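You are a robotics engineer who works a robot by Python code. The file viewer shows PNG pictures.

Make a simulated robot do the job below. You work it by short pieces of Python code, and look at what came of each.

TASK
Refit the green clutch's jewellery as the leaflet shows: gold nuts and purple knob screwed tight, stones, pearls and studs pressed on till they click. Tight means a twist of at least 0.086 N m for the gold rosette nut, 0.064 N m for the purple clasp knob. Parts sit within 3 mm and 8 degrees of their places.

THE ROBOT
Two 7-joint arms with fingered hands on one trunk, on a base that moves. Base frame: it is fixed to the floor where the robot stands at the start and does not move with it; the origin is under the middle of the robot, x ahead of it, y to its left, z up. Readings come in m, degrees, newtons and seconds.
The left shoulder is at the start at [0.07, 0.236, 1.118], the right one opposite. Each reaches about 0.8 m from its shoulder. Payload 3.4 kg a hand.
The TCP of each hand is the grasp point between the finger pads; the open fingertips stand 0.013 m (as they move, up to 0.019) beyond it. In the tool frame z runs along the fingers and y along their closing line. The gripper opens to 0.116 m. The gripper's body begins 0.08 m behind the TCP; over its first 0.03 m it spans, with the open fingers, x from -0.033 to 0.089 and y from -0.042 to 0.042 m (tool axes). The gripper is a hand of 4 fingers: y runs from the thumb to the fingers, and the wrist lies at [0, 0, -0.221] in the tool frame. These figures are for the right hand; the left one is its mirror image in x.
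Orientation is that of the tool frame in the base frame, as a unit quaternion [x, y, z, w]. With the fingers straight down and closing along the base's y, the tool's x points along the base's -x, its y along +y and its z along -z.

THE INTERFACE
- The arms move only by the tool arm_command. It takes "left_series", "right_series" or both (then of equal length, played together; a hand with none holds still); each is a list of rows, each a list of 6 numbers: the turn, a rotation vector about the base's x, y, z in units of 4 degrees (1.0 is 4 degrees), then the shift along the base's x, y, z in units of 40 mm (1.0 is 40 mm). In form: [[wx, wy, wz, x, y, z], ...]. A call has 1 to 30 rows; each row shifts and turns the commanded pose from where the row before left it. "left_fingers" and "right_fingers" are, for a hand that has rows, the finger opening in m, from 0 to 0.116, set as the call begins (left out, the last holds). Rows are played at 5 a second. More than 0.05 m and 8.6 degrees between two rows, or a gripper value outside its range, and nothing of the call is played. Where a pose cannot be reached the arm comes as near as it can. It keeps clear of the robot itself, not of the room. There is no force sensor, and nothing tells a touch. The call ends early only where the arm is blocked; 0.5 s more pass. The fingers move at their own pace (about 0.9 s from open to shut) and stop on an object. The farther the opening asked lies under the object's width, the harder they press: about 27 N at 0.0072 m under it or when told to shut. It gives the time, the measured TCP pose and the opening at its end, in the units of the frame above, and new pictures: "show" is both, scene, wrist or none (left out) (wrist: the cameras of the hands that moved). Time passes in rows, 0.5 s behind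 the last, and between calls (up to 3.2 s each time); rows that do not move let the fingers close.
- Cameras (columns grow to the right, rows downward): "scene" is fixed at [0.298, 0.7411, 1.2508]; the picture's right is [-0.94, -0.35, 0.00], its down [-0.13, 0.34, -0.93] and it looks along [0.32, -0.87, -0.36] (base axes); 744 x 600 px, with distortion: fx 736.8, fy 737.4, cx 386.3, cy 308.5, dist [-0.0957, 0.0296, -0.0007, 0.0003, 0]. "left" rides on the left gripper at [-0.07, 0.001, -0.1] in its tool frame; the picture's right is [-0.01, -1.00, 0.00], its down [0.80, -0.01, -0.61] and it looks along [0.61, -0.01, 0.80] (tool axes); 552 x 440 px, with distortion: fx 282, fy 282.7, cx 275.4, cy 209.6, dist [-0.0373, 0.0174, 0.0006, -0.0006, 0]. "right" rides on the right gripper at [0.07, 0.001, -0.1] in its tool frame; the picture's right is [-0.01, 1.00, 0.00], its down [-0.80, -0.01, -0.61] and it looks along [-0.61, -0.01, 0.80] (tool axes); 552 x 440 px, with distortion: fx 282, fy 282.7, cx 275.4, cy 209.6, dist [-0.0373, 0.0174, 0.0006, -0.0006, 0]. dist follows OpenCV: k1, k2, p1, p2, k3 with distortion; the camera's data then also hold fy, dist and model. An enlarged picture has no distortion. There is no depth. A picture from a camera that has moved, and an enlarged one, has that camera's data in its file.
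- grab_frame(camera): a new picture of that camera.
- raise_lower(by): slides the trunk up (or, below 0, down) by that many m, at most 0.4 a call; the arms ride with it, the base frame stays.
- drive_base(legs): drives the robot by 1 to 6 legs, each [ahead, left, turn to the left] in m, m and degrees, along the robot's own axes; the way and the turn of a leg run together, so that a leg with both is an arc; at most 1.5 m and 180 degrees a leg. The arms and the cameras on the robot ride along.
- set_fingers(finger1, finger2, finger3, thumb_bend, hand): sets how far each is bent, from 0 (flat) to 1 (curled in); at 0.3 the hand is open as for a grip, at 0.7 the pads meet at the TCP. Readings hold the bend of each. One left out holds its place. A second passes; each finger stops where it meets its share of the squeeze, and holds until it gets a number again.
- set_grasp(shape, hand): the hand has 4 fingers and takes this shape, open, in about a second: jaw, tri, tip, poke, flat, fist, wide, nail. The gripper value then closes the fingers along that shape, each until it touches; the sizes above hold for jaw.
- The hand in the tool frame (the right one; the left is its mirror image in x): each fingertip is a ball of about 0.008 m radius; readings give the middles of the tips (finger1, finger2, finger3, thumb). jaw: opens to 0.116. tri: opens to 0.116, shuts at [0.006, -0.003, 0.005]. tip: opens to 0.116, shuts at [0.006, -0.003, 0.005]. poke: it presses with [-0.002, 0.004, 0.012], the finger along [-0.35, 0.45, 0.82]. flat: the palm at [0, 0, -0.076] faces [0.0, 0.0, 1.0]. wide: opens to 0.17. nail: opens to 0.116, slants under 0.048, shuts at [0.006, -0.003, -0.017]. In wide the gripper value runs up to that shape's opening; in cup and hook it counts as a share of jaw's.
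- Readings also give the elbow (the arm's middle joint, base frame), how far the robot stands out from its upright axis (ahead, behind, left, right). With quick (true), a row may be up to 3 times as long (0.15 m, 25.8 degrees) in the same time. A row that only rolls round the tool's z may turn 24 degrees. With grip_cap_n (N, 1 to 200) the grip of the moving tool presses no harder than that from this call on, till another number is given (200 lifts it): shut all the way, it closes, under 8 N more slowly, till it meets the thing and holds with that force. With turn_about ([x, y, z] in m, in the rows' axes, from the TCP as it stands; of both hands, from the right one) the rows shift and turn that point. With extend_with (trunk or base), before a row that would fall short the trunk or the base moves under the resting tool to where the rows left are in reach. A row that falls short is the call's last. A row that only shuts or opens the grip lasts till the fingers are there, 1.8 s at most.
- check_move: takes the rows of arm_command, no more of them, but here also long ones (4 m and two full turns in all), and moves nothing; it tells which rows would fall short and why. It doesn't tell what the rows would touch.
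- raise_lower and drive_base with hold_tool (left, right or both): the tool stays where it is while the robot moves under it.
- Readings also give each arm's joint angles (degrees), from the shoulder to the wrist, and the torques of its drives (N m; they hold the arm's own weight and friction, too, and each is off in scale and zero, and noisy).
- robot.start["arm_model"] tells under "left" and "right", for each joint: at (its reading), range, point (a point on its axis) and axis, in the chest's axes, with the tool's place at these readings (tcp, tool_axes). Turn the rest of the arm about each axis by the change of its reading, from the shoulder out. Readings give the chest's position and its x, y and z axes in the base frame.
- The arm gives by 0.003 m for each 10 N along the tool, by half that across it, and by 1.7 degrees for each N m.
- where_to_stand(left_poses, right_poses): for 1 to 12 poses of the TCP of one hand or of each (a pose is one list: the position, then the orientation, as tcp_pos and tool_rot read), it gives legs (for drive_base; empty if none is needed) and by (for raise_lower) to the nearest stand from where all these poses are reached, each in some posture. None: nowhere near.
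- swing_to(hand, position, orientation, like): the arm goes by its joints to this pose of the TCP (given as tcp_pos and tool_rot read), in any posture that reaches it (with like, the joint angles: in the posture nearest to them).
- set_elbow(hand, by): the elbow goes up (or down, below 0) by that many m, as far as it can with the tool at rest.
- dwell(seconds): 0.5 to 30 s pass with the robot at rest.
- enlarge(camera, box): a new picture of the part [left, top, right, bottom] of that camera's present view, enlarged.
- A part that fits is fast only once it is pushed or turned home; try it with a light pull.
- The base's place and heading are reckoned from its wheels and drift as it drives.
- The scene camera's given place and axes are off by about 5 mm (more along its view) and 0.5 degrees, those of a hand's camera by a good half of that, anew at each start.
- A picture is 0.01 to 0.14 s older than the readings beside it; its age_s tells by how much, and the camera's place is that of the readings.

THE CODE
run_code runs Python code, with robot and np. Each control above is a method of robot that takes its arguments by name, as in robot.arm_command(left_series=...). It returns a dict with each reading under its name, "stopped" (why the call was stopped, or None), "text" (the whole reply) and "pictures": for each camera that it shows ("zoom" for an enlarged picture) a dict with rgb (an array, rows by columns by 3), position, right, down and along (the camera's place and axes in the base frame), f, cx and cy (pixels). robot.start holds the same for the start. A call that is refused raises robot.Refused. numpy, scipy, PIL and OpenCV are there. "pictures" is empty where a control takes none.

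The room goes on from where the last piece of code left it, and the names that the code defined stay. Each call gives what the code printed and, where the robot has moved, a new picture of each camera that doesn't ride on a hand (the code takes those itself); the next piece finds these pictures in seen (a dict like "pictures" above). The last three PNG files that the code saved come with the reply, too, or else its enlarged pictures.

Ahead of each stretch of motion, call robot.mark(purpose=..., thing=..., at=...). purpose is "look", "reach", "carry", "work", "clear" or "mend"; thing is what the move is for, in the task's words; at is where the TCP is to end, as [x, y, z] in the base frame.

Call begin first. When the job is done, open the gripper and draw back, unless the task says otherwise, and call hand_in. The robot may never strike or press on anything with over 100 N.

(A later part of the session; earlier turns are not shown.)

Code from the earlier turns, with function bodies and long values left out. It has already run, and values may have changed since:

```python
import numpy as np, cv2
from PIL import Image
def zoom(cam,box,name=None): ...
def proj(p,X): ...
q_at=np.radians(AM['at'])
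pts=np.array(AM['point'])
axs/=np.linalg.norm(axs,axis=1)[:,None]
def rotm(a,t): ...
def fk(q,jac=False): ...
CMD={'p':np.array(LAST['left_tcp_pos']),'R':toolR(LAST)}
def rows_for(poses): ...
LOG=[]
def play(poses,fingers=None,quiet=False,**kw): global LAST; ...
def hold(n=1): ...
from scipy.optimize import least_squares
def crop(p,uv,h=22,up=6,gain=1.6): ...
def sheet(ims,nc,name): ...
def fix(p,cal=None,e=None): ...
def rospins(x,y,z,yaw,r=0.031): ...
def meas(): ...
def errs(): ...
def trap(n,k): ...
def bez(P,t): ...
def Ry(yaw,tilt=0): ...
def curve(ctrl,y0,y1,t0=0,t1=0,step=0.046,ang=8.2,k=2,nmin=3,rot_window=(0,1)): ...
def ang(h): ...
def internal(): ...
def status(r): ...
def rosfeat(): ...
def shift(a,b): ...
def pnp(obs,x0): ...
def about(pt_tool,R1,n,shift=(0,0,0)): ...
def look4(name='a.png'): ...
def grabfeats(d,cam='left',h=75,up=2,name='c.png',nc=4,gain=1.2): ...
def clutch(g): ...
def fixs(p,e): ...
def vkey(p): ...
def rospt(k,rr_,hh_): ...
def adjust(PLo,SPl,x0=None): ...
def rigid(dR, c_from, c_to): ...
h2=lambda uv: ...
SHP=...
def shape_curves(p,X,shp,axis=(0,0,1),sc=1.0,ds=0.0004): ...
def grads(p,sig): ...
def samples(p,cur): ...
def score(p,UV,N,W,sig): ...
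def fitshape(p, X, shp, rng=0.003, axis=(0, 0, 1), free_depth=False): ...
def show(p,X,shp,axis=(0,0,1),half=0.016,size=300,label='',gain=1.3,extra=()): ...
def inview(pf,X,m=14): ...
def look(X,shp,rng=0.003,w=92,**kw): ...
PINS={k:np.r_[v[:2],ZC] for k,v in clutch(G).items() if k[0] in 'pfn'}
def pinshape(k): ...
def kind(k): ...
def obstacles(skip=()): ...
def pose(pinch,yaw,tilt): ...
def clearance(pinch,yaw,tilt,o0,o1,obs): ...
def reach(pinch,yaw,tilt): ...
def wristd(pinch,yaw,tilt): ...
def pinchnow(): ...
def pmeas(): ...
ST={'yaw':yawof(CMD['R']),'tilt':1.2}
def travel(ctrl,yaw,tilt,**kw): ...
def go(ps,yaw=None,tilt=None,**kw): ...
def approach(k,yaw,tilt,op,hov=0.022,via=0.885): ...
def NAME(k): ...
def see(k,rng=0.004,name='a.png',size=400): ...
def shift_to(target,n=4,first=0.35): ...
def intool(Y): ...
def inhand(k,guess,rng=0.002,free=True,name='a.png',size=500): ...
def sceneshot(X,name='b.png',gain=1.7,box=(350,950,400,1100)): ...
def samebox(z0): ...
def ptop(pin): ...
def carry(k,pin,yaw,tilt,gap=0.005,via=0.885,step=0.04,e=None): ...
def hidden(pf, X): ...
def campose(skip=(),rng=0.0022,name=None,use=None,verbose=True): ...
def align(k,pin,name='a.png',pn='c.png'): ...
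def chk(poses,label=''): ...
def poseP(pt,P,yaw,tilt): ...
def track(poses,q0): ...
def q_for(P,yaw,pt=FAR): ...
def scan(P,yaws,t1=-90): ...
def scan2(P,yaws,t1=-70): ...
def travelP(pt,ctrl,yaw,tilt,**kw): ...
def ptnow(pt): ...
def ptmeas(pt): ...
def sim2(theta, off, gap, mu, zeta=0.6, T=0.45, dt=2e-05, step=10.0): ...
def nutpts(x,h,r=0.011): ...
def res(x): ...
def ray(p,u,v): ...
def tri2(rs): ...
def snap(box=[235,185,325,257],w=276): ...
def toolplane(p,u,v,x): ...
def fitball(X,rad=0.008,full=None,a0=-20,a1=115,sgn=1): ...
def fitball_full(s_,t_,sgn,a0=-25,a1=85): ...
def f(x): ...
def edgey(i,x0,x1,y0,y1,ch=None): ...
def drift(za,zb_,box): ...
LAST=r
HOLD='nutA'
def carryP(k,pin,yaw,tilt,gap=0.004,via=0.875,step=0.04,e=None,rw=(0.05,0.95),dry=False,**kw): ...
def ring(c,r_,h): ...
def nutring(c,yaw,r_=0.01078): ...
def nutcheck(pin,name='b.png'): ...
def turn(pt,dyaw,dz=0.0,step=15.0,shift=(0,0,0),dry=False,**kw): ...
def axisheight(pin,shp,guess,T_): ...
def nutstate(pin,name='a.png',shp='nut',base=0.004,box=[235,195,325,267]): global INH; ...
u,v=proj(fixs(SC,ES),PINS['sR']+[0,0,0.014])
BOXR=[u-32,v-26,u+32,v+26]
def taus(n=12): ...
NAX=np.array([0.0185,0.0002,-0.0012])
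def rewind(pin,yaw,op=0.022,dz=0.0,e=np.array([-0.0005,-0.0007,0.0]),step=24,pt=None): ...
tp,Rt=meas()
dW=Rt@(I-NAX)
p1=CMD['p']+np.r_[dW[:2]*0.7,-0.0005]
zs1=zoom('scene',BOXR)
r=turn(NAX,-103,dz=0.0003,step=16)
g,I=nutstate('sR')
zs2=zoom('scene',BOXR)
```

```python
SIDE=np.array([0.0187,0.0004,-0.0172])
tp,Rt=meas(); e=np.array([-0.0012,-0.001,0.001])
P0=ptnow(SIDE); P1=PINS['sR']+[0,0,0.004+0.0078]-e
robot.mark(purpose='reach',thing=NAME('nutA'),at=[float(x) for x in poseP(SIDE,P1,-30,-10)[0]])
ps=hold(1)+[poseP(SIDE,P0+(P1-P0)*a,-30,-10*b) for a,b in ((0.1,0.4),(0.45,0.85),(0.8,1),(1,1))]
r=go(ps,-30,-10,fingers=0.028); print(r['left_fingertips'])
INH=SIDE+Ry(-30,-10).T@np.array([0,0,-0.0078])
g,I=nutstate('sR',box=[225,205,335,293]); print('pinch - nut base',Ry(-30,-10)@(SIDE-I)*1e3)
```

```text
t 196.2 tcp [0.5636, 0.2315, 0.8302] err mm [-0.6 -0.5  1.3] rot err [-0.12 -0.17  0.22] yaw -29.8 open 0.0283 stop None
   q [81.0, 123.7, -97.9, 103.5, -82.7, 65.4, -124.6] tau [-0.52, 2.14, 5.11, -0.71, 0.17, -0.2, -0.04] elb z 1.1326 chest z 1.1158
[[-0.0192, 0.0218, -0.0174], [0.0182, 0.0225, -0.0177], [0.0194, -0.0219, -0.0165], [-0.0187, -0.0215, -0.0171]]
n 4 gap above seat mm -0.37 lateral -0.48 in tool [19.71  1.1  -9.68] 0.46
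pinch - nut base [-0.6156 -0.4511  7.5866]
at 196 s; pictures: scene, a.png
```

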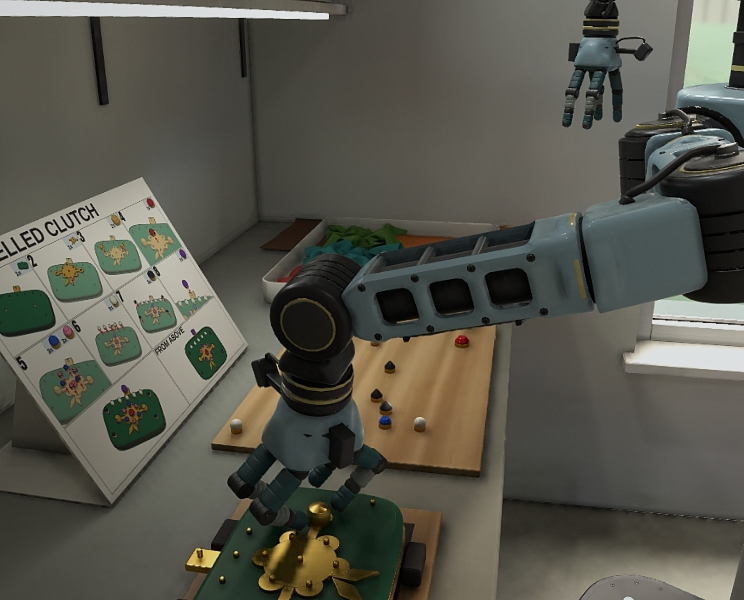

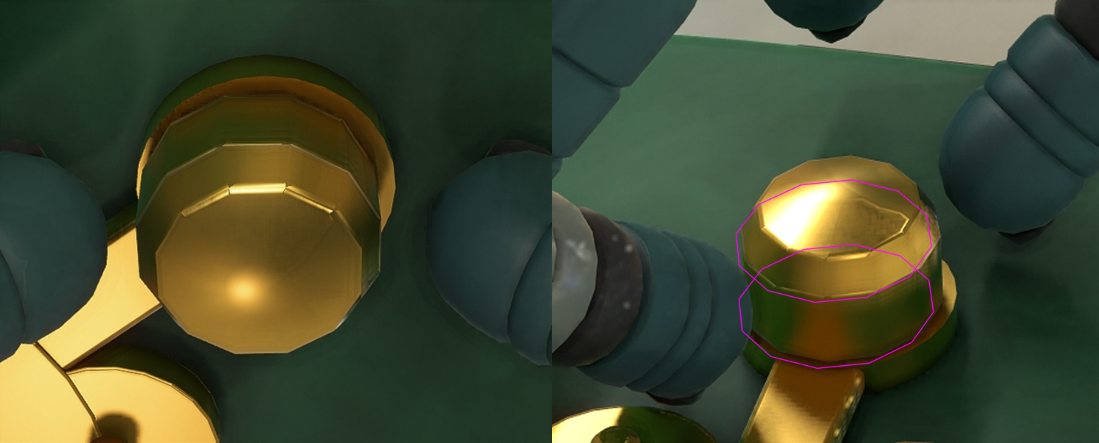

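```python
def phase(pin,z,base=0.004,h=0.0086,R_=0.01078):
    # angle (deg, mod 30) of the nut's corners in the world, from the upper ring of its side
    z=fix(z); z['_c']={}; C,sc=fitshape(z,PINS[pin]+[0,0,base],SHP['nut'],0.002); best=[]
    yawc=np.degrees(np.arctan2(*(z['position']-C)[1::-1]))
    for ph in np.arange(0,30,0.5):
        tot=0
        for hh,rr in ((h,R_),(0.0127,R_*0.83),(0.0,R_)):
            a=np.radians(ph+30*np.arange(13)); Vx=C+np.stack([rr*np.cos(a),rr*np.sin(a),np.full(13,hh)],1); UV=[];N=[]
            for i in range(12):
                am=(np.degrees(a[i])+15-yawc+180)%360-180
                if abs(am)>62: continue
                q=proj(z,Vx[i]+(Vx[i+1]-Vx[i])*np.linspace(0.03,0.97,12)[:,None]); t_=q[-1]-q[0]; t_/=np.linalg.norm(t_); UV.append(q); N.append(np.tile([t_[1],-t_[0]],(12,1)))
            UV=np.vstack(UV); N=np.vstack(N); tot+=max(score(z,UV+[0,dy],N,np.ones(len(UV)),1.0) for dy in np.arange(-4,4.1,1))
        best.append(tot)
    return 0.5*int(np.argmax(best))
BX=[225,205,335,293]; ims=[]
def peek(pin):
    z=zoom('left',BX); ph=phase(pin,z); ims.append(z['rgb'][20:400,90:440]); print('   yaw',ST['yaw'],'nut corners at',ph,'rel. hand',round((ph-ST['yaw'])%30,1),'tips',np.round(np.array(LAST['left_fingertips'])[1:3]*1e3,1).tolist(),'tau7',LAST['left_joint torques'][6])
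peek('sR')
robot.mark(purpose='work',thing=NAME('nutA'),at=[float(x) for x in CMD['p']])
p1=CMD['p']+[0.0005,0.0004,-0.001]
r=play([(p1,CMD['R'])]*5,fingers=0.0,grip_cap_n=14); peek('sR')
for i in range(2):
    r=turn(SIDE,-12,step=12,quiet=True); peek('sR')
Image.fromarray(np.hstack(ims)).save('a.png')
```

```text
yaw -30 nut corners at 18.5 rel. hand 18.5 tips [[18.2, 22.5, -17.7], [19.4, -21.9, -16.5]] tau7 -0.04
t 197.8 tcp [0.5647, 0.2322, 0.8294] err mm [-0.  -0.2  1.5] rot err [-0.15 -0.29  0.23] yaw -29.8 open 0.0046 stop None
   q [81.0, 123.7, -98.0, 103.5, -82.7, 65.1, -124.5] tau [-0.09, 1.32, 6.07, -0.59, 0.02, -0.27, -0.01] elb z 1.1326 chest z 1.1158
   yaw -30 nut corners at 17.5 rel. hand 17.5 tips [[18.4, 16.9, -17.7], [19.6, -15.9, -17.5]] tau7 -0.01
   yaw -42 nut corners at 2.0 rel. hand 14.0 tips [[18.4, 16.9, -17.7], [19.3, -14.9, -18.4]] tau7 0.08
   yaw -54 nut corners at 20.0 rel. hand 14.0 tips [[18.4, 16.9, -17.7], [19.3, -14.9, -18.4]] tau7 -0.01
at 200 s; pictures: scene, a.png
```

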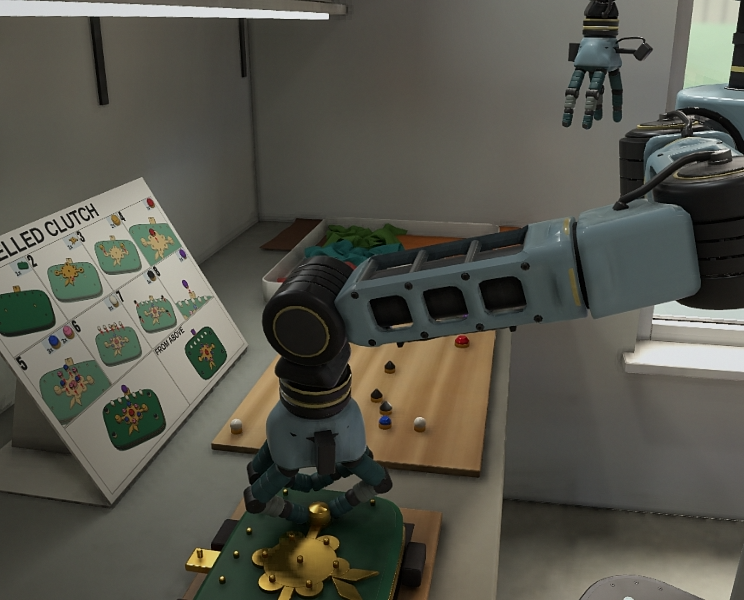

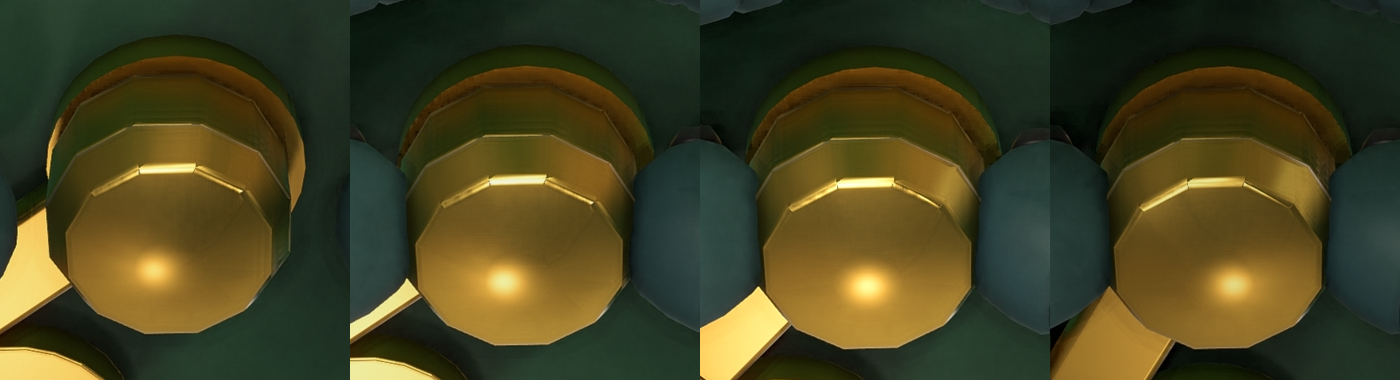

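```python
ims=[]
r=turn(SIDE,-19,step=19); peek('sR')
zs3=zoom('scene',[u-20,v-8,u+24,v+27],'b.png'); Image.fromarray(np.hstack(ims)).save('a.png')
```

```text
t 200.7 tcp [0.5525, 0.2222, 0.8281] err mm [ 0.2 -0.6  0.2] rot err [-0.07 -0.21  0.33] yaw -72.7 open 0.0046 stop None
   q [82.5, 121.8, -97.9, 100.3, -78.3, 72.8, -169.5] tau [0.04, 1.09, 5.88, -1.03, 0.1, -0.06, -0.04] elb z 1.1255 chest z 1.1135
   yaw -73 nut corners at 4.5 rel. hand 17.5 tips [[18.4, 16.9, -17.7], [19.3, -14.9, -18.4]] tau7 -0.04
at 201 s; pictures: scene, b.png, a.png
```

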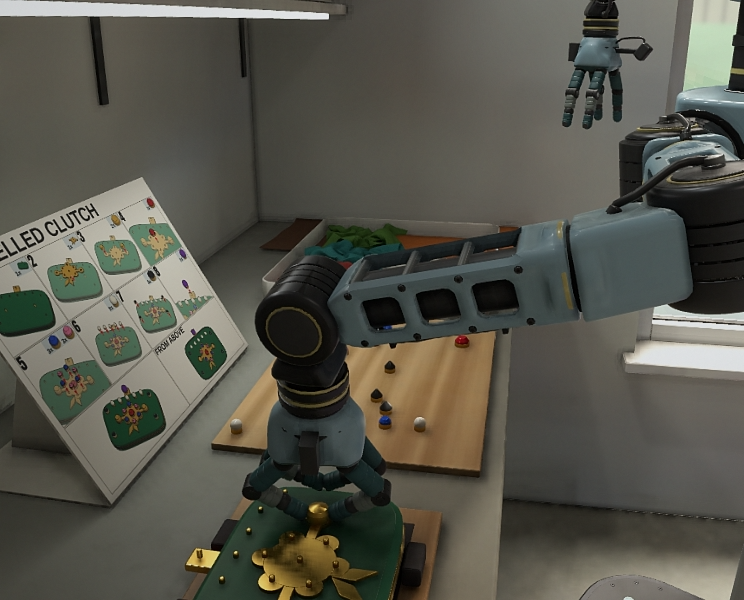

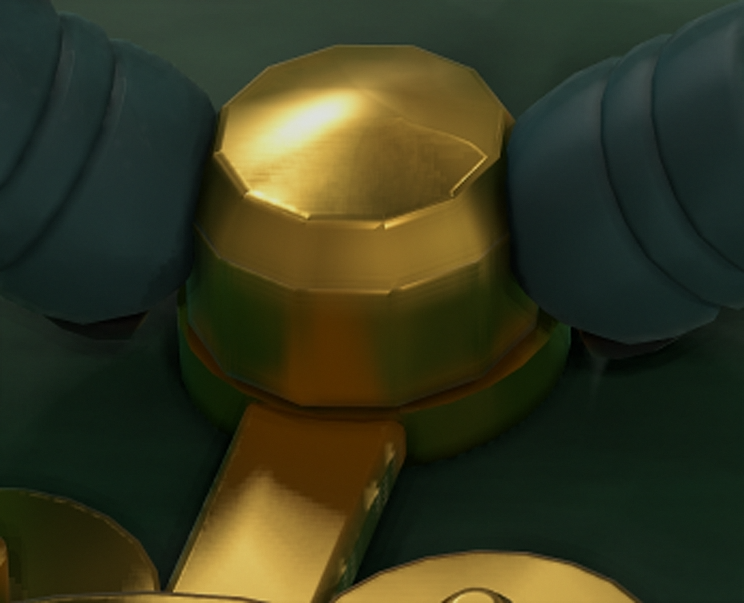

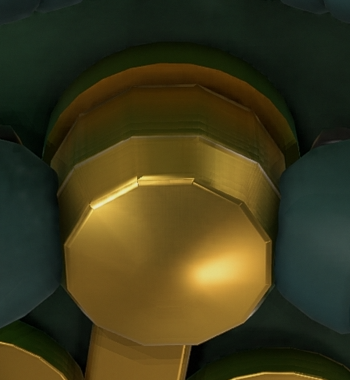

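```python
def tau(n=14):
    global LAST
    T=[]
    for i in range(n):
        LAST=robot.dwell(seconds=0.5); T.append(LAST['left_joint torques'])
    T=np.array(T); return T.mean(0),T.std(0)/np.sqrt(n)
m1,s1=tau(); print(np.round(m1,3),np.round(s1,3))
ims=[]; peek('sR')
r=play(hold(2),fingers=0.028,quiet=True); peek('sR')
m2,s2=tau(); print(np.round(m2,3),np.round(s2,3))
Image.fromarray(np.hstack(ims)).save('a.png')
```

```text
[-0.084  1.305  6.139 -0.759  0.107 -0.032  0.029] [0.066 0.063 0.056 0.065 0.008 0.013 0.008]
   yaw -73 nut corners at 5.0 rel. hand 18.0 tips [[18.4, 16.9, -17.7], [19.3, -14.9, -18.4]] tau7 0.01
   yaw -73 nut corners at 5.5 rel. hand 18.5 tips [[19.3, 22.9, -18.2], [19.1, -22.2, -17.8]] tau7 0.08
[-0.311  1.131  5.581 -0.588  0.141  0.058  0.058] [0.059 0.048 0.063 0.048 0.007 0.012 0.008]
at 216 s; pictures: scene, a.png
```

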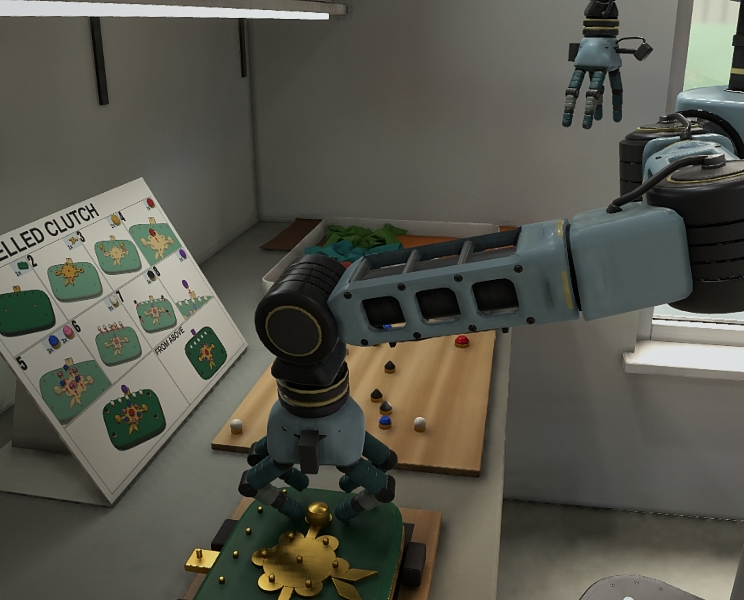

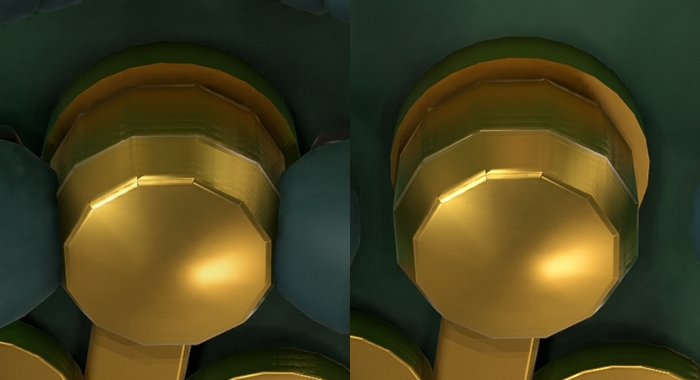

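```python
ims=[]
r=turn(SIDE,46,step=24,quiet=True); peek('sR')
r=play(hold(5),fingers=0.0,grip_cap_n=14); peek('sR')
for i in range(2):
    r=turn(SIDE,-20,step=20,quiet=True); peek('sR')
Image.fromarray(np.hstack(ims)).save('a.png')
```

```text
yaw -27 nut corners at 4.5 rel. hand 1.5 tips [[19.3, 22.9, -18.2], [19.1, -22.2, -17.8]] tau7 0.04
t 219.7 tcp [0.5644, 0.2329, 0.8272] err mm [-0.9 -0.4 -0.7] rot err [ 0.24 -0.08  0.21] yaw -26.8 open 0.005 stop None
   q [81.0, 124.0, -97.9, 104.0, -83.6, 64.9, -121.1] tau [0.02, 1.14, 6.49, -0.83, 0.15, -0.32, 0.01] elb z 1.1309 chest z 1.1157
   yaw -27 nut corners at 4.5 rel. hand 1.5 tips [[19.6, 16.3, -17.3], [18.9, -15.2, -18.7]] tau7 0.01
   yaw -47 nut corners at 16.0 rel. hand 3.0 tips [[19.6, 16.3, -17.3], [18.9, -15.2, -18.7]] tau7 0.03
   yaw -67 nut corners at 28.5 rel. hand 5.5 tips [[19.6, 16.3, -17.3], [18.9, -15.2, -18.7]] tau7 -0.01
at 222 s; pictures: scene, a.png
```

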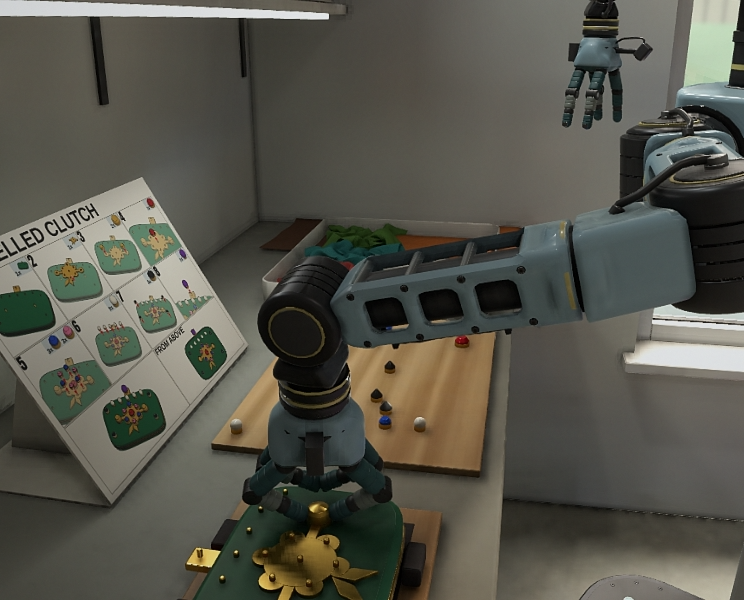

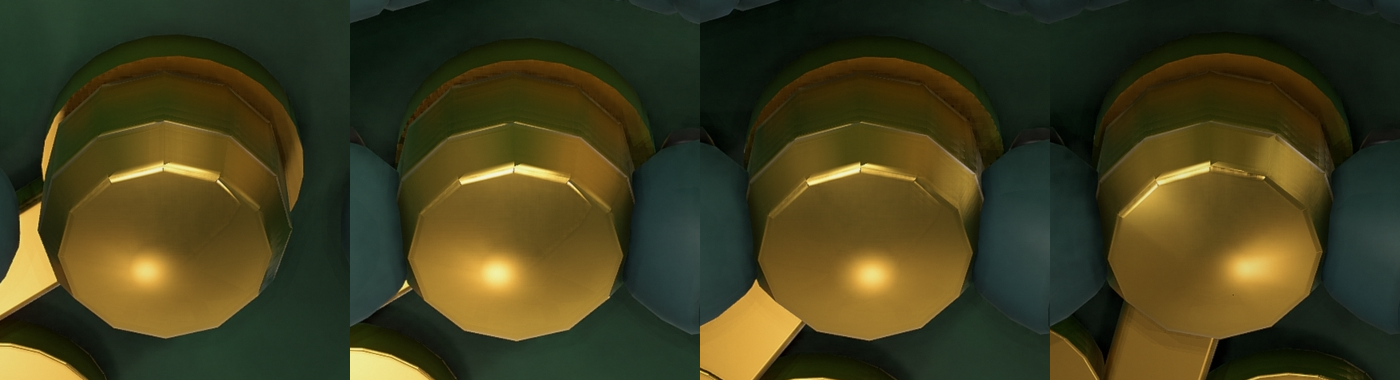

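```python
ims=[]
r=turn(SIDE,-6,step=20,quiet=True); peek('sR')
m1,s1=tau(10); print(np.round(m1,3),np.round(s1,3)); peek('sR')
Image.fromarray(np.hstack(ims)).save('a.png'); zoom('scene',[u-20,v-8,u+24,v+27],'b.png')
```

```text
yaw -73 nut corners at 19.0 rel. hand 2.0 tips [[19.6, 16.3, -17.3], [18.9, -15.2, -18.7]] tau7 -0.01
[-0.012  1.07   6.183 -0.718  0.115  0.04   0.019] [0.085 0.071 0.063 0.07  0.009 0.012 0.014]
   yaw -73 nut corners at 19.0 rel. hand 2.0 tips [[19.6, 16.3, -17.3], [18.9, -15.2, -18.7]] tau7 0.03
at 228 s; pictures: scene, a.png, b.png
```

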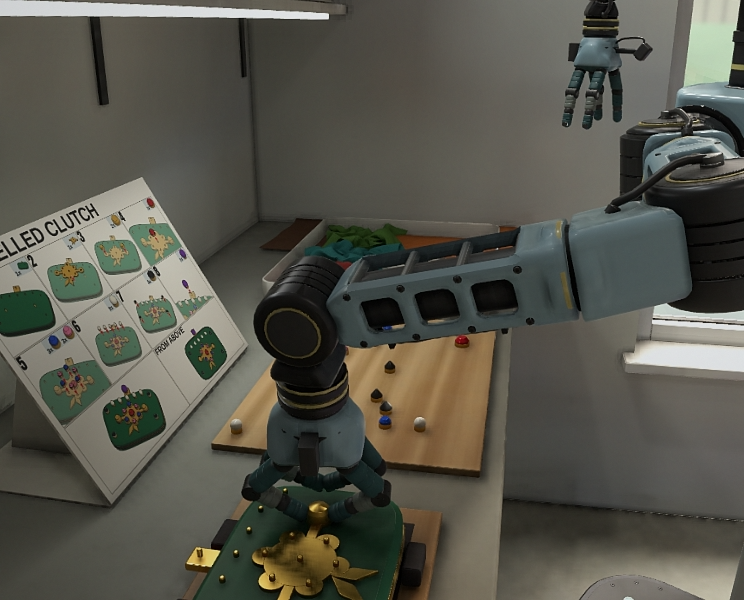

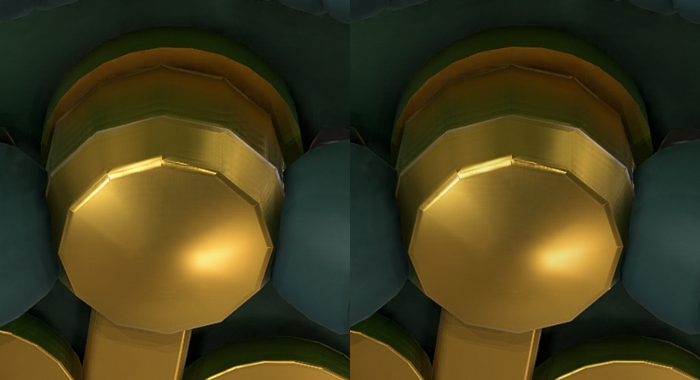

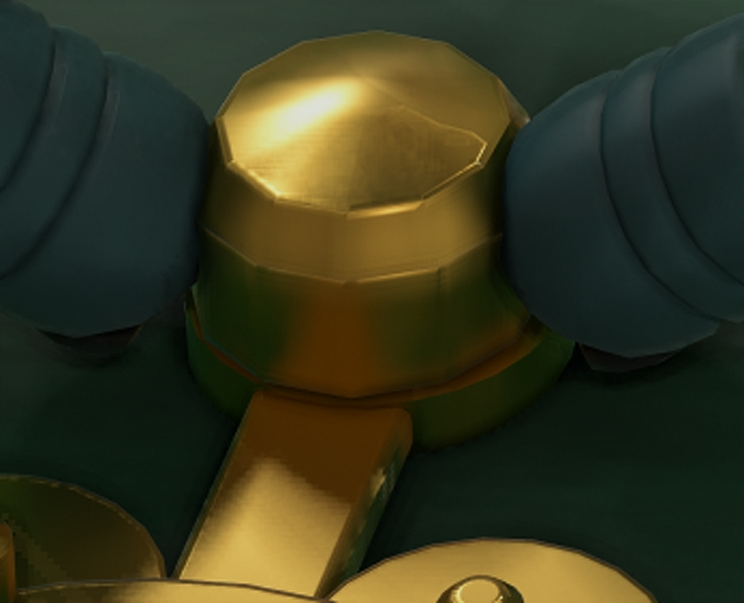

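```python
def ratchet(pin,back,cap=14,steps=(2,),op=0.028,meas_tau=8):
    global ims
    ims=[]; y0=ST['yaw']
    robot.mark(purpose='work',thing=NAME(HOLD),at=[float(x) for x in CMD['p']])
    ps=hold(1)+turn(SIDE,back,step=24,dry=True); r=go(ps,y0+back,ST['tilt'],quick=True,fingers=op,quiet=True)
    r=play(hold(5),fingers=0.0,grip_cap_n=cap,quiet=True); peek(pin)
    for i in range(steps[0]):
        r=turn(SIDE,-back/steps[0],step=24,quiet=True); peek(pin)
    if meas_tau: m1,s1=tau(meas_tau); print(np.round(m1[4:],3),np.round(s1[4:],3))
    Image.fromarray(np.hstack(ims)).save('a.png')
ratchet('sR',46); status(LAST); zoom('scene',[u-20,v-8,u+24,v+27],'b.png')
```

```text
yaw -27 nut corners at 18.0 rel. hand 15.0 tips [[18.2, 15.5, -18.1], [19.3, -15.9, -18.1]] tau7 0.13
   yaw -50.0 nut corners at 24.5 rel. hand 14.5 tips [[18.2, 15.5, -18.1], [19.3, -15.9, -18.1]] tau7 0.03
   yaw -73.0 nut corners at 4.5 rel. hand 17.5 tips [[18.2, 15.5, -18.1], [19.3, -15.9, -18.1]] tau7 0.13
[0.487 0.064 0.054] [0.012 0.007 0.011]
t 242.0 tcp [0.5514, 0.2227, 0.8289] err mm [-0.9 -0.1  1. ] rot err [-0.02  0.04  0.32] yaw -72.7 open 0.005 stop None
   q [82.8, 121.4, -98.2, 99.9, -78.6, 73.1, -169.4] tau [0.02, 0.59, 5.6, 0.66, 0.5, 0.03, 0.09] elb z 1.128 chest z 1.1136
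at 242 s; pictures: scene, a.png, b.png
```

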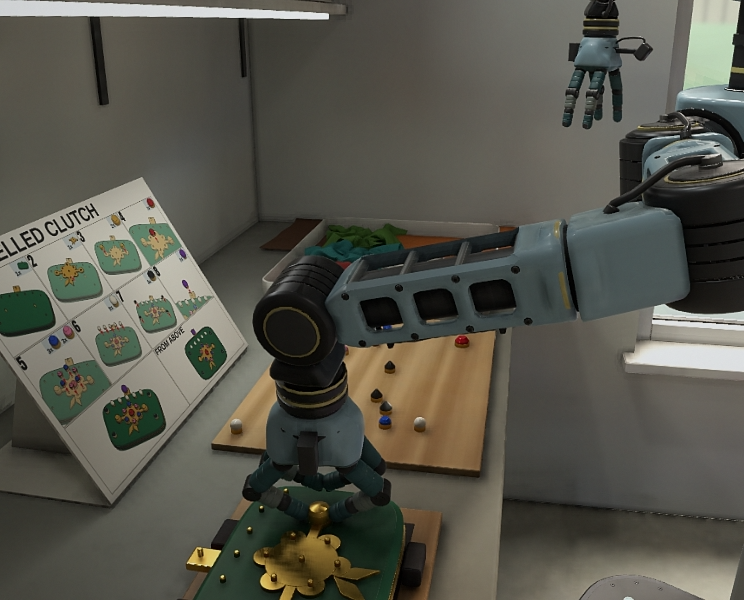

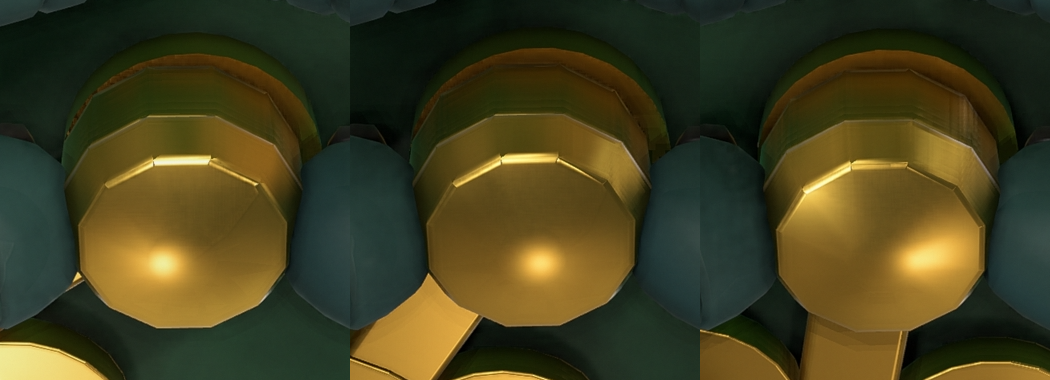

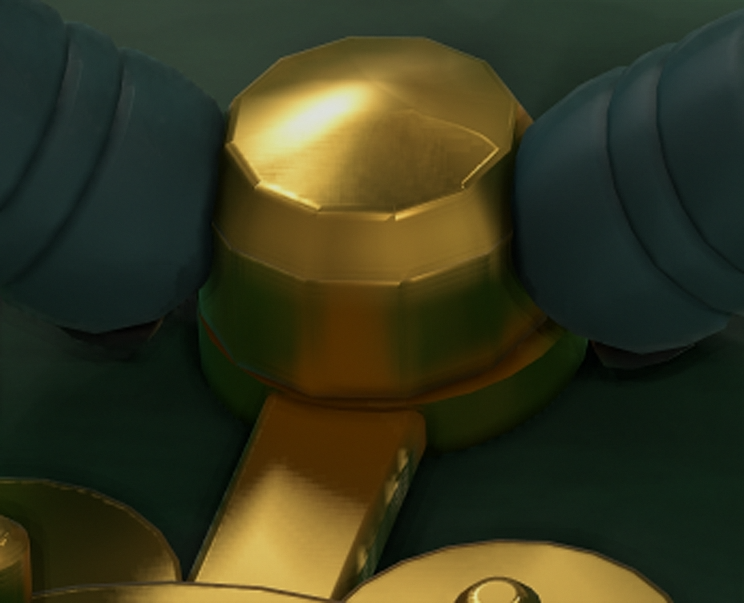

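```python
def jac(q,P):
    CHp=np.array(LAST['chest position']); CHR=np.array(LAST['chest axes']).T
    R=np.eye(3); t=np.zeros(3); J=[]
    for i in range(7):
        a=R@axs[i]; p=R@pts[i]+t; aw=CHR@a; pw=CHp+CHR@p; J.append(np.r_[np.cross(aw,P-pw),aw])
        Ri=rotm(a,np.radians(q[i]-q_at[i])) ; t=Ri@(t-p)+p; R=Ri@R
    return np.array(J)
pts=np.array(robot.start['arm_model']['left']['point']); axs=np.array(robot.start['arm_model']['left']['axis']); q_at=np.array(robot.start['arm_model']['left']['at'])
m3,s3=tau(12)
J=jac(LAST['left_joint angles'],ptnow(SIDE)); print(np.round(J,3))
def wrench(dt,J):
    Wt=1/np.array([.3,.3,.3,.3,.03,.03,.012]); A=J[:,[0,1,2,5]]; x,*_=np.linalg.lstsq(A*Wt[:,None],dt*Wt,rcond=None); C=np.linalg.inv((A*Wt[:,None]).T@(A*Wt[:,None]))
    return np.round(x,3),np.round(np.sqrt(C[3,3]),3),np.round(dt-A@x,2)
for m in (np.array([-0.084,1.305,6.139,-0.759,0.107,-0.032,0.029]),np.array([-0.012,1.07,6.183,-0.718,0.115,0.04,0.019]),m3): print(wrench(m-m2,J))
```

```text
[[ 0.258 -0.084  0.155 -0.31  -0.951  0.002]
 [-0.291  0.293  0.045  0.118 -0.037  0.992]
 [ 0.283  0.045  0.324  0.227 -0.972 -0.063]
 [ 0.029 -0.36  -0.009 -0.256  0.003 -0.967]
 [ 0.018 -0.196  0.017 -0.965 -0.065  0.256]
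 [-0.203 -0.024 -0.005 -0.111  0.979 -0.172]
 [-0.017 -0.004 -0.    -0.052  0.167  0.985]]
(array([ 0.376,  0.324,  1.402, -0.02 ]), np.float64(0.012), array([-0.06,  0.15, -0.02, -0.07,  0.  , -0.  , -0.  ]))
(array([ 0.065,  0.232,  1.718, -0.037]), np.float64(0.012), array([ 0.04, -0.15,  0.01, -0.07, -0.  ,  0.  ,  0.  ]))
(array([ 0.288, -1.308,  0.153, -0.024]), np.float64(0.012), array([ 0.02,  0.01,  0.  ,  0.11, -0.  ,  0.  ,  0.  ]))
at 248 s; pictures: scene
```

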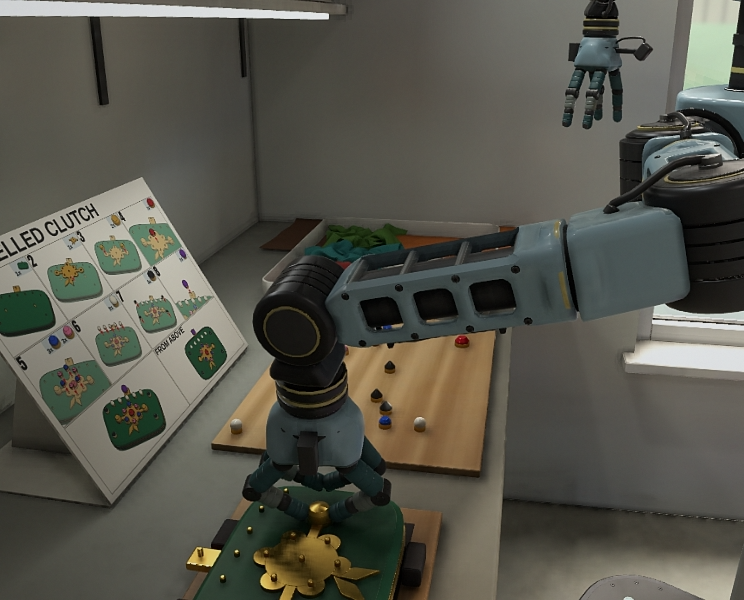

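```python
q_at=np.radians(robot.start['arm_model']['left']['at'])
def jac(q,P):
    CHp=np.array(LAST['chest position']); CHR=np.array(LAST['chest axes']).T
    p,Rr,J,Pp=fk(np.radians(q),True); A=J[3:].T@CHR.T; Pw=CHp+Pp@CHR.T
    return np.hstack([np.cross(A,P-Pw),A])
print(np.round(jac(LAST['left_joint angles'],ptnow(SIDE))[6],3))
P0=ptnow(SIDE); y0=ST['yaw']; n=15; s=trap(n,1)
ps=hold(1)+[poseP(SIDE,P0+[0,0,0.0055*min(1,a*7)-0.002*max(0,a*6-5)],y0+(248-y0)*a,-10) for a in s]
robot.mark(purpose='reach',thing=NAME(HOLD),at=[float(x) for x in ps[-1][0]])
chk_=robot.check_move(left_series=rows_for(ps))['text']; print(chk_[:200])
r=go(ps,248,-10,quick=True,fingers=0.028)
INH=SIDE+Ry(248,-10).T@np.array([0,0,-0.0103])
g,I=nutstate('sR',box=BX); print('pinch - nut base',Ry(248,-10)@(SIDE-I)*1e3)
```

```text
[-0.017 -0.004 -0.    -0.052  0.167  0.985]
every row is in reach
left fingertips at the last pose, as now bent (base frame): [[0.536, 0.208, 0.856], [0.56, 0.238, 0.848], [0.531, 0.25, 0.848], [0.526, 0.212, 0.856]]
t 252.6 tcp [0.5384, 0.2235, 0.833] err mm [ 0.4 -0.2  1.6] rot err [-0.07  0.08  0.3 ] yaw -111.7 open 0.0277 stop None
   q [78.1, 119.1, -95.3, 97.8, -77.0, 78.2, 152.1] tau [-0.63, 1.9, 5.89, -0.58, 0.13, 0.05, 0.07] elb z 1.135 chest z 1.1157
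n 4 gap above seat mm -0.47 lateral -0.45 in tool [18.82  1.63 -5.1 ] 0.5
pinch - nut base [-0.3954  2.3004 11.9363]
at 253 s; pictures: scene, a.png
```

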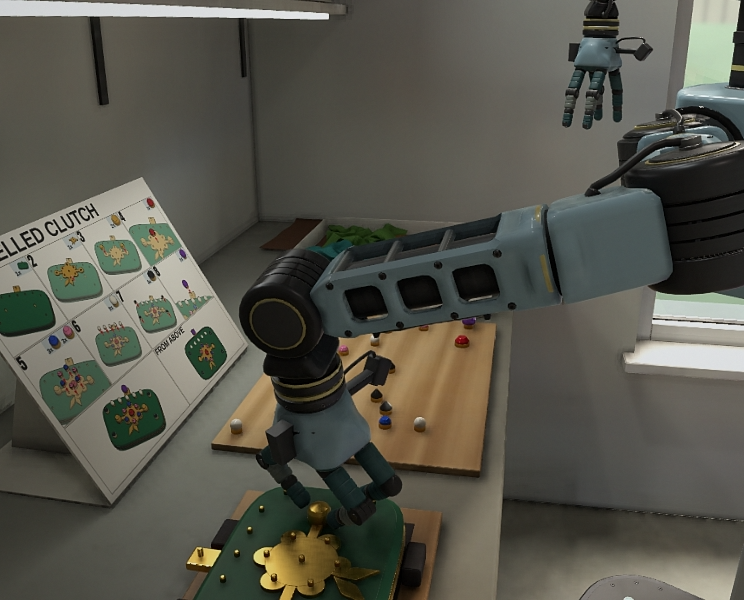

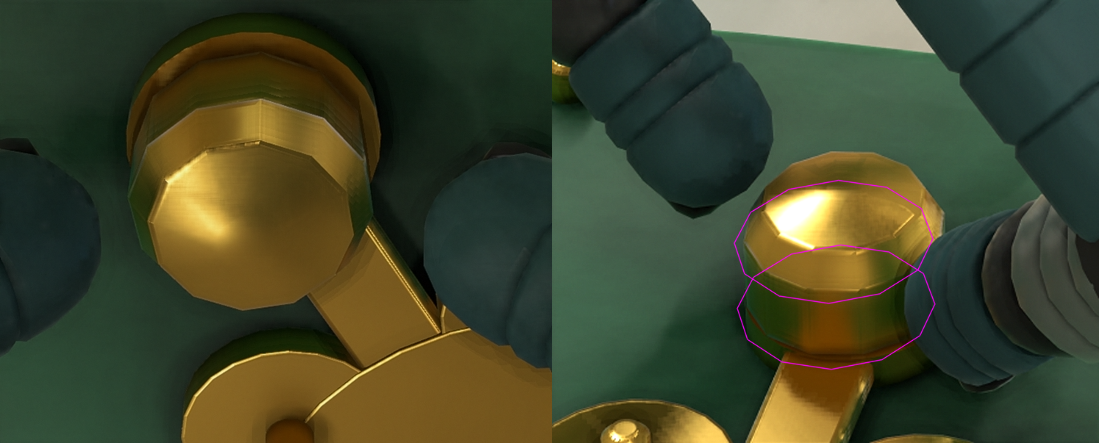

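```python
def feats(r_):
    q=np.radians(r_['left_joint angles']); CHR=np.array(r_['chest axes']).T; p,Rr,J,Pp=fk(q,True); A=J[3:].T; g=CHR.T@np.array([0,0,1.]); F=[]
    for i in range(7):
        f=[np.cross(A[i],Pp[6]-Pp[i])@g]+[np.cross(A[i],Rr[:,k])@g for k in range(3)]
        if i<4: f+=[np.cross(A[i],Pp[3]-Pp[i])@g]
        F.append(np.r_[f,1.0])
    return F
RD=[r_ for c,r_ in LOG if 'left_joint torques' in r_ and 'chest axes' in r_]; FF=[feats(r_) for r_ in RD]; TT=np.array([r_['left_joint torques'] for r_ in RD]); GM=[]
for i in range(7):
    A=np.array([f[i] for f in FF]); sg=0.25 if i<4 else 0.04
    o=least_squares(lambda x:np.r_[(A@x-TT[:,i])/sg,x[:-1]*0.01],np.linalg.lstsq(A,TT[:,i],rcond=1e-3)[0],loss='cauchy'); GM.append(o.x)
    print(i,np.round(o.x,3),'mad',round(1.48*np.median(np.abs(A@o.x-TT[:,i])),3),len(A))
def ext(r_): return np.array(r_['left_joint torques'])-np.array([f@g for f,g in zip(feats(r_),GM)])
def wr(n=0,pt=None,show_=True):
    global LAST
    D=[ext(LAST)]
    for i in range(n): LAST=robot.dwell(seconds=0.5); D.append(ext(LAST))
    J=jac(LAST['left_joint angles'],ptnow(SIDE if pt is None else pt)); Wt=1/np.array([.3,.3,.3,.3,.04,.04,.03]); A=J[:,[0,1,2,5]]
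    x=np.linalg.lstsq(A*Wt[:,None],np.mean(D,0)*Wt,rcond=None)[0]
    if show_: print('   force on world N',np.round(x[:3],1),'twist',round(x[3],3),'+-',round(0.04/np.sqrt(n+1),3))
    return x
for c,r_ in LOG[-32:]:
    J=jac(r_['left_joint angles'],c['p']+c['R']@SIDE); Wt=1/np.array([.3,.3,.3,.3,.04,.04,.03]); A=J[:,[0,1,2,5]]
    print(r_['time'],r_['left_opening'],np.round(np.linalg.lstsq(A*Wt[:,None],ext(r_)*Wt,rcond=None)[0],2))
```

```text
0 [12.259 -0.13  -0.056  1.326 20.411  0.097] mad 0.467 102
1 [14.61  -0.586  0.95  -2.791 22.055 -0.433] mad 0.414 102
2 [  9.507   0.077   0.056  -1.516 250.056  -4.414] mad 0.429 102
3 [15.049  0.132  0.204 -0.496  0.    -0.353] mad 0.386 102
4 [-5.084 -0.016  0.036  0.894  0.047] mad 0.077 102
5 [ 0.898 -0.06  -0.011  0.971  0.044] mad 0.119 102
6 [ 0.    -0.687 -0.07   0.     0.044] mad 0.068 102
154.7 0.002 [-0.49  0.33 -0.01  0.03]
155.5 0.0018 [-0.45  0.43  2.01 -0.03]
163.5 0.0017 [ 0.56 -0.01 -0.18 -0.  ]
164.4 0.0017 [ 0.1   0.19 -0.05  0.03]
165.5 0.0017 [ 0.7   0.59 -0.97  0.04]
166.2 0.0016 [-1.14 -0.62 -1.25  0.01]
168.6 0.0017 [-0.83 -1.19 -1.08 -0.08]
170.9 0.0017 [-1.6  -0.37 -1.13 -0.09]
173.1 0.0016 [-0.51 -1.71 -3.24 -0.06]
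177.5 0.0213 [ 0.21 -0.17  0.54  0.05]
178.6 0.0026 [-0.02  0.02  1.08 -0.05]
183.2 0.0026 [-0.69 -2.08 -3.42 -0.09]
187.6 0.0223 [-0.11  0.19  0.12  0.03]
189.2 0.0031 [ 1.61  0.08 -2.    0.06]
192.0 0.0035 [-3.94 -0.9  -1.93  0.01]
194.2 0.003 [-0.06  0.83 -0.1  -0.14]
196.2 0.0283 [ 0.18 -0.34 -0.13 -0.08]
197.8 0.0046 [ 0.45  0.31  1.54 -0.06]
198.8 0.0046 [-1.84 -0.77  1.4  -0.01]
199.7 0.0046 [ 0.58 -0.1   0.77 -0.06]
200.7 0.0046 [ 0.31  0.34  0.93 -0.09]
209.1 0.0286 [-0.41 -0.09  0.45  0.01]
217.3 0.0284 [ 0.02  0.37  0.4  -0.02]
219.7 0.005 [ 0.56 -0.28  2.73 -0.04]
220.7 0.005 [-0.11 -0.51  2.73 -0.04]
221.7 0.005 [-0.64 -0.75  3.97 -0.07]
222.9 0.0049 [-0.34  0.02  2.04 -0.07]
230.0 0.0282 [-0.36  0.41  0.18  0.06]
236.0 0.0053 [-0.83  0.3   1.95  0.07]
237.0 0.0052 [-0.81 -0.37  1.8  -0.03]
237.9 0.005 [-0.81 -1.16  1.23  0.04]
252.6 0.0277 [ 0.47  0.24 -0.37  0.02]
at 253 s; pictures: none, as the robot has not moved
```

```python
ims=[]
robot.mark(purpose='work',thing=NAME('nutA'),at=[float(x) for x in CMD['p']])
p1=CMD['p']+[0.0003,-0.0018,-0.0011]
r=play([(p1,CMD['R'])]*5,fingers=0.0,grip_cap_n=14); peek('sR'); wr(0)
for dy in (-80,):
    r=turn(SIDE,dy,step=16); peek('sR'); x=wr(5)
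Image.fromarray(np.hstack(ims)).save('a.png')
```

```text
t 254.2 tcp [0.5377, 0.2206, 0.8343] err mm [-0.6 -1.3  4. ] rot err [ 0.   -0.02  0.24] yaw -111.8 open 0.005 stop None
   q [77.9, 119.1, -95.3, 98.3, -77.1, 77.9, 152.4] tau [-0.66, 1.6, 5.26, -0.75, 0.11, 0.19, 0.05] elb z 1.135 chest z 1.1179
   yaw 248 nut corners at 1.0 rel. hand 23.0 tips [[19.2, 15.0, -20.2], [18.9, -12.5, -19.5]] tau7 0.05
   force on world N [-0.2  0.1 -1.5] twist -0.016 +- 0.04
t 256.2 tcp [0.5237, 0.2458, 0.8345] err mm [-2.1 -0.6  4.2] rot err [ 0.   -0.08  0.25] yaw 168.2 open 0.0049 stop None
   q [74.5, 117.6, -92.6, 100.5, -87.8, 82.4, 78.9] tau [-0.15, 2.17, 4.81, -0.85, 0.27, 0.09, -0.02] elb z 1.1398 chest z 1.1154
   yaw 168 nut corners at 16.5 rel. hand 28.5 tips [[19.4, 14.6, -19.2], [19.3, -15.9, -19.0]] tau7 -0.02
   force on world N [ 0.4 -0.7 -2.6] twist -0.06 +- 0.016
at 259 s; pictures: scene, a.png
```

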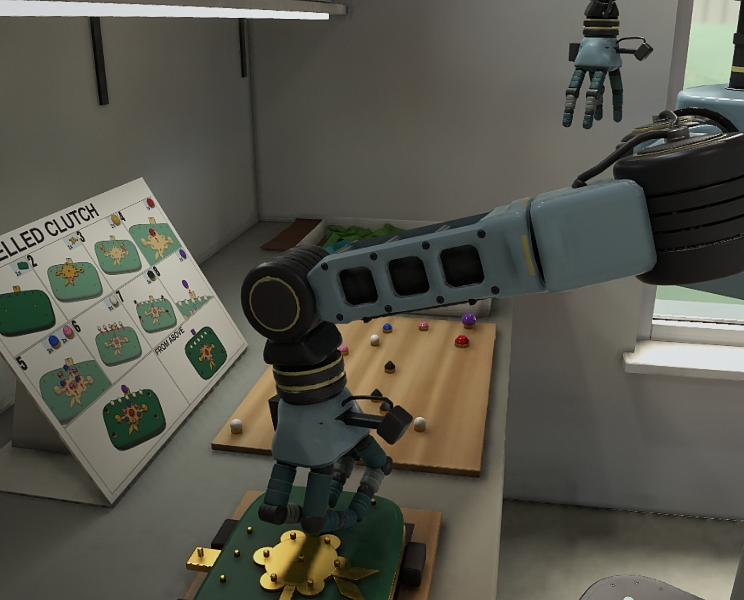

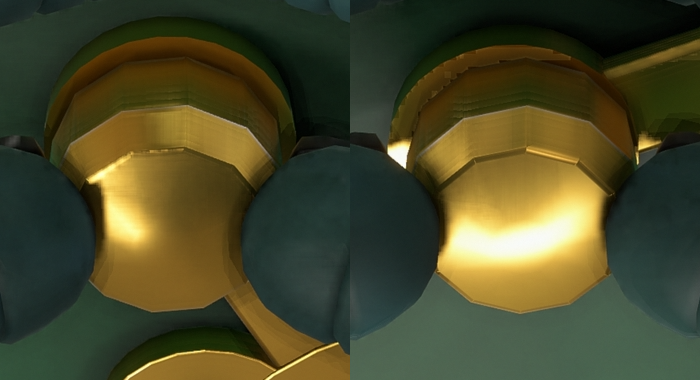

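```python
ims=[]
for dy in (-14,-14):
    r=turn(SIDE,dy,step=16,quiet=True); peek('sR'); x=wr(3)
Image.fromarray(np.hstack(ims)).save('a.png')
```

```text
yaw 154 nut corners at 15.0 rel. hand 11.0 tips [[19.4, 14.6, -19.2], [19.3, -15.9, -19.0]] tau7 -0.03
   force on world N [ 0.2 -0.1 -2.6] twist -0.064 +- 0.02
   yaw 140 nut corners at 12.5 rel. hand 22.5 tips [[19.4, 14.6, -19.2], [19.3, -15.9, -19.0]] tau7 -0.07
   force on world N [ 0.9 -0.3 -2.3] twist -0.084 +- 0.02
at 264 s; pictures: scene, a.png
```

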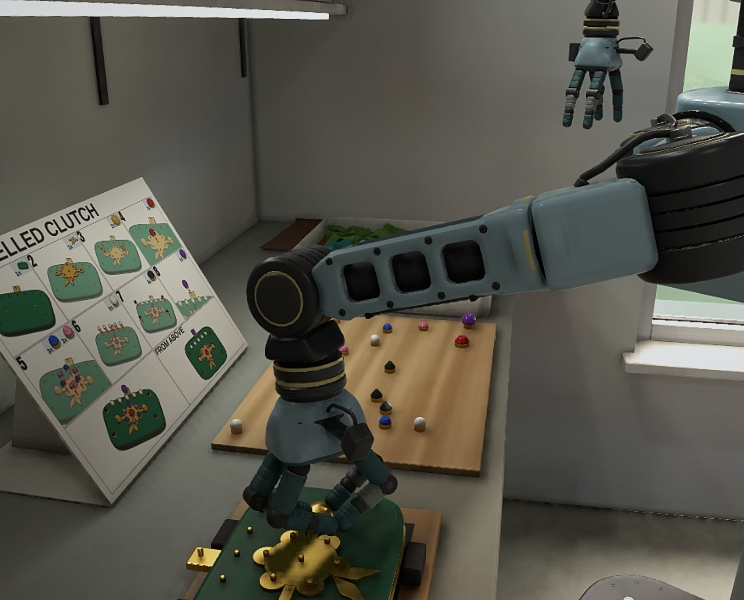

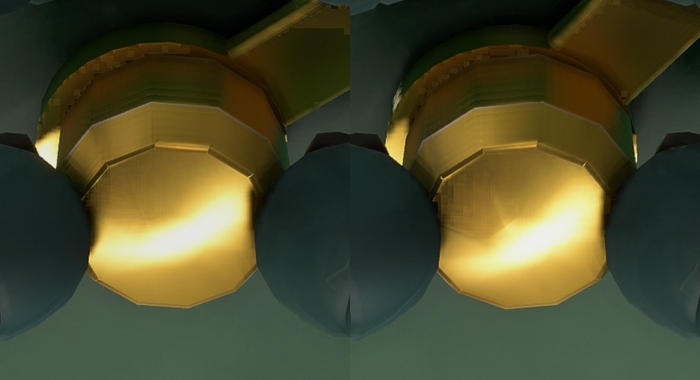

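```python
P0=ptnow(SIDE); print('H cmd',(P0[2]-PINS['sR'][2]-0.004)*1e3)
P1=np.r_[P0[:2],PINS['sR'][2]+0.004+0.0064]
robot.mark(purpose='reach',thing=NAME('nutA'),at=[float(x) for x in poseP(SIDE,P1,135,-20)[0]])
ps=hold(1)+[poseP(SIDE,P0+(P1-P0)*a+[0,0,l_],140-5*b,-10-10*b) for a,b,l_ in ((0,0.4,0.002),(0.1,0.85,0.001),(0.7,1,0),(1,1,0))]
r=go(ps,135,-20,fingers=0.028); wr(0)
INH=SIDE+Ry(135,-20).T@np.array([0,0,-0.0075])
g,I=nutstate('sR',box=BX); print('pinch - nut base',Ry(135,-20)@(SIDE-I)*1e3)
```

```text
H cmd 8.199999999999989
t 265.5 tcp [0.5288, 0.2585, 0.835] err mm [-1.6  0.   2.6] rot err [-0.04  0.18  0.39] yaw 135.3 open 0.0274 stop None
   q [68.9, 113.3, -88.5, 102.6, -97.8, 86.9, 54.6] tau [0.64, 3.22, 5.46, -0.93, -0.16, 0.51, 0.09] elb z 1.1406 chest z 1.1116
   force on world N [-0.4  0.4  0.9] twist 0.017 +- 0.04
n 5 gap above seat mm -0.89 lateral 0.74 in tool [22.46  0.41 -9.35] 0.55
pinch - nut base [-0.5943  0.6113  8.6624]
at 266 s; pictures: scene, a.png
```

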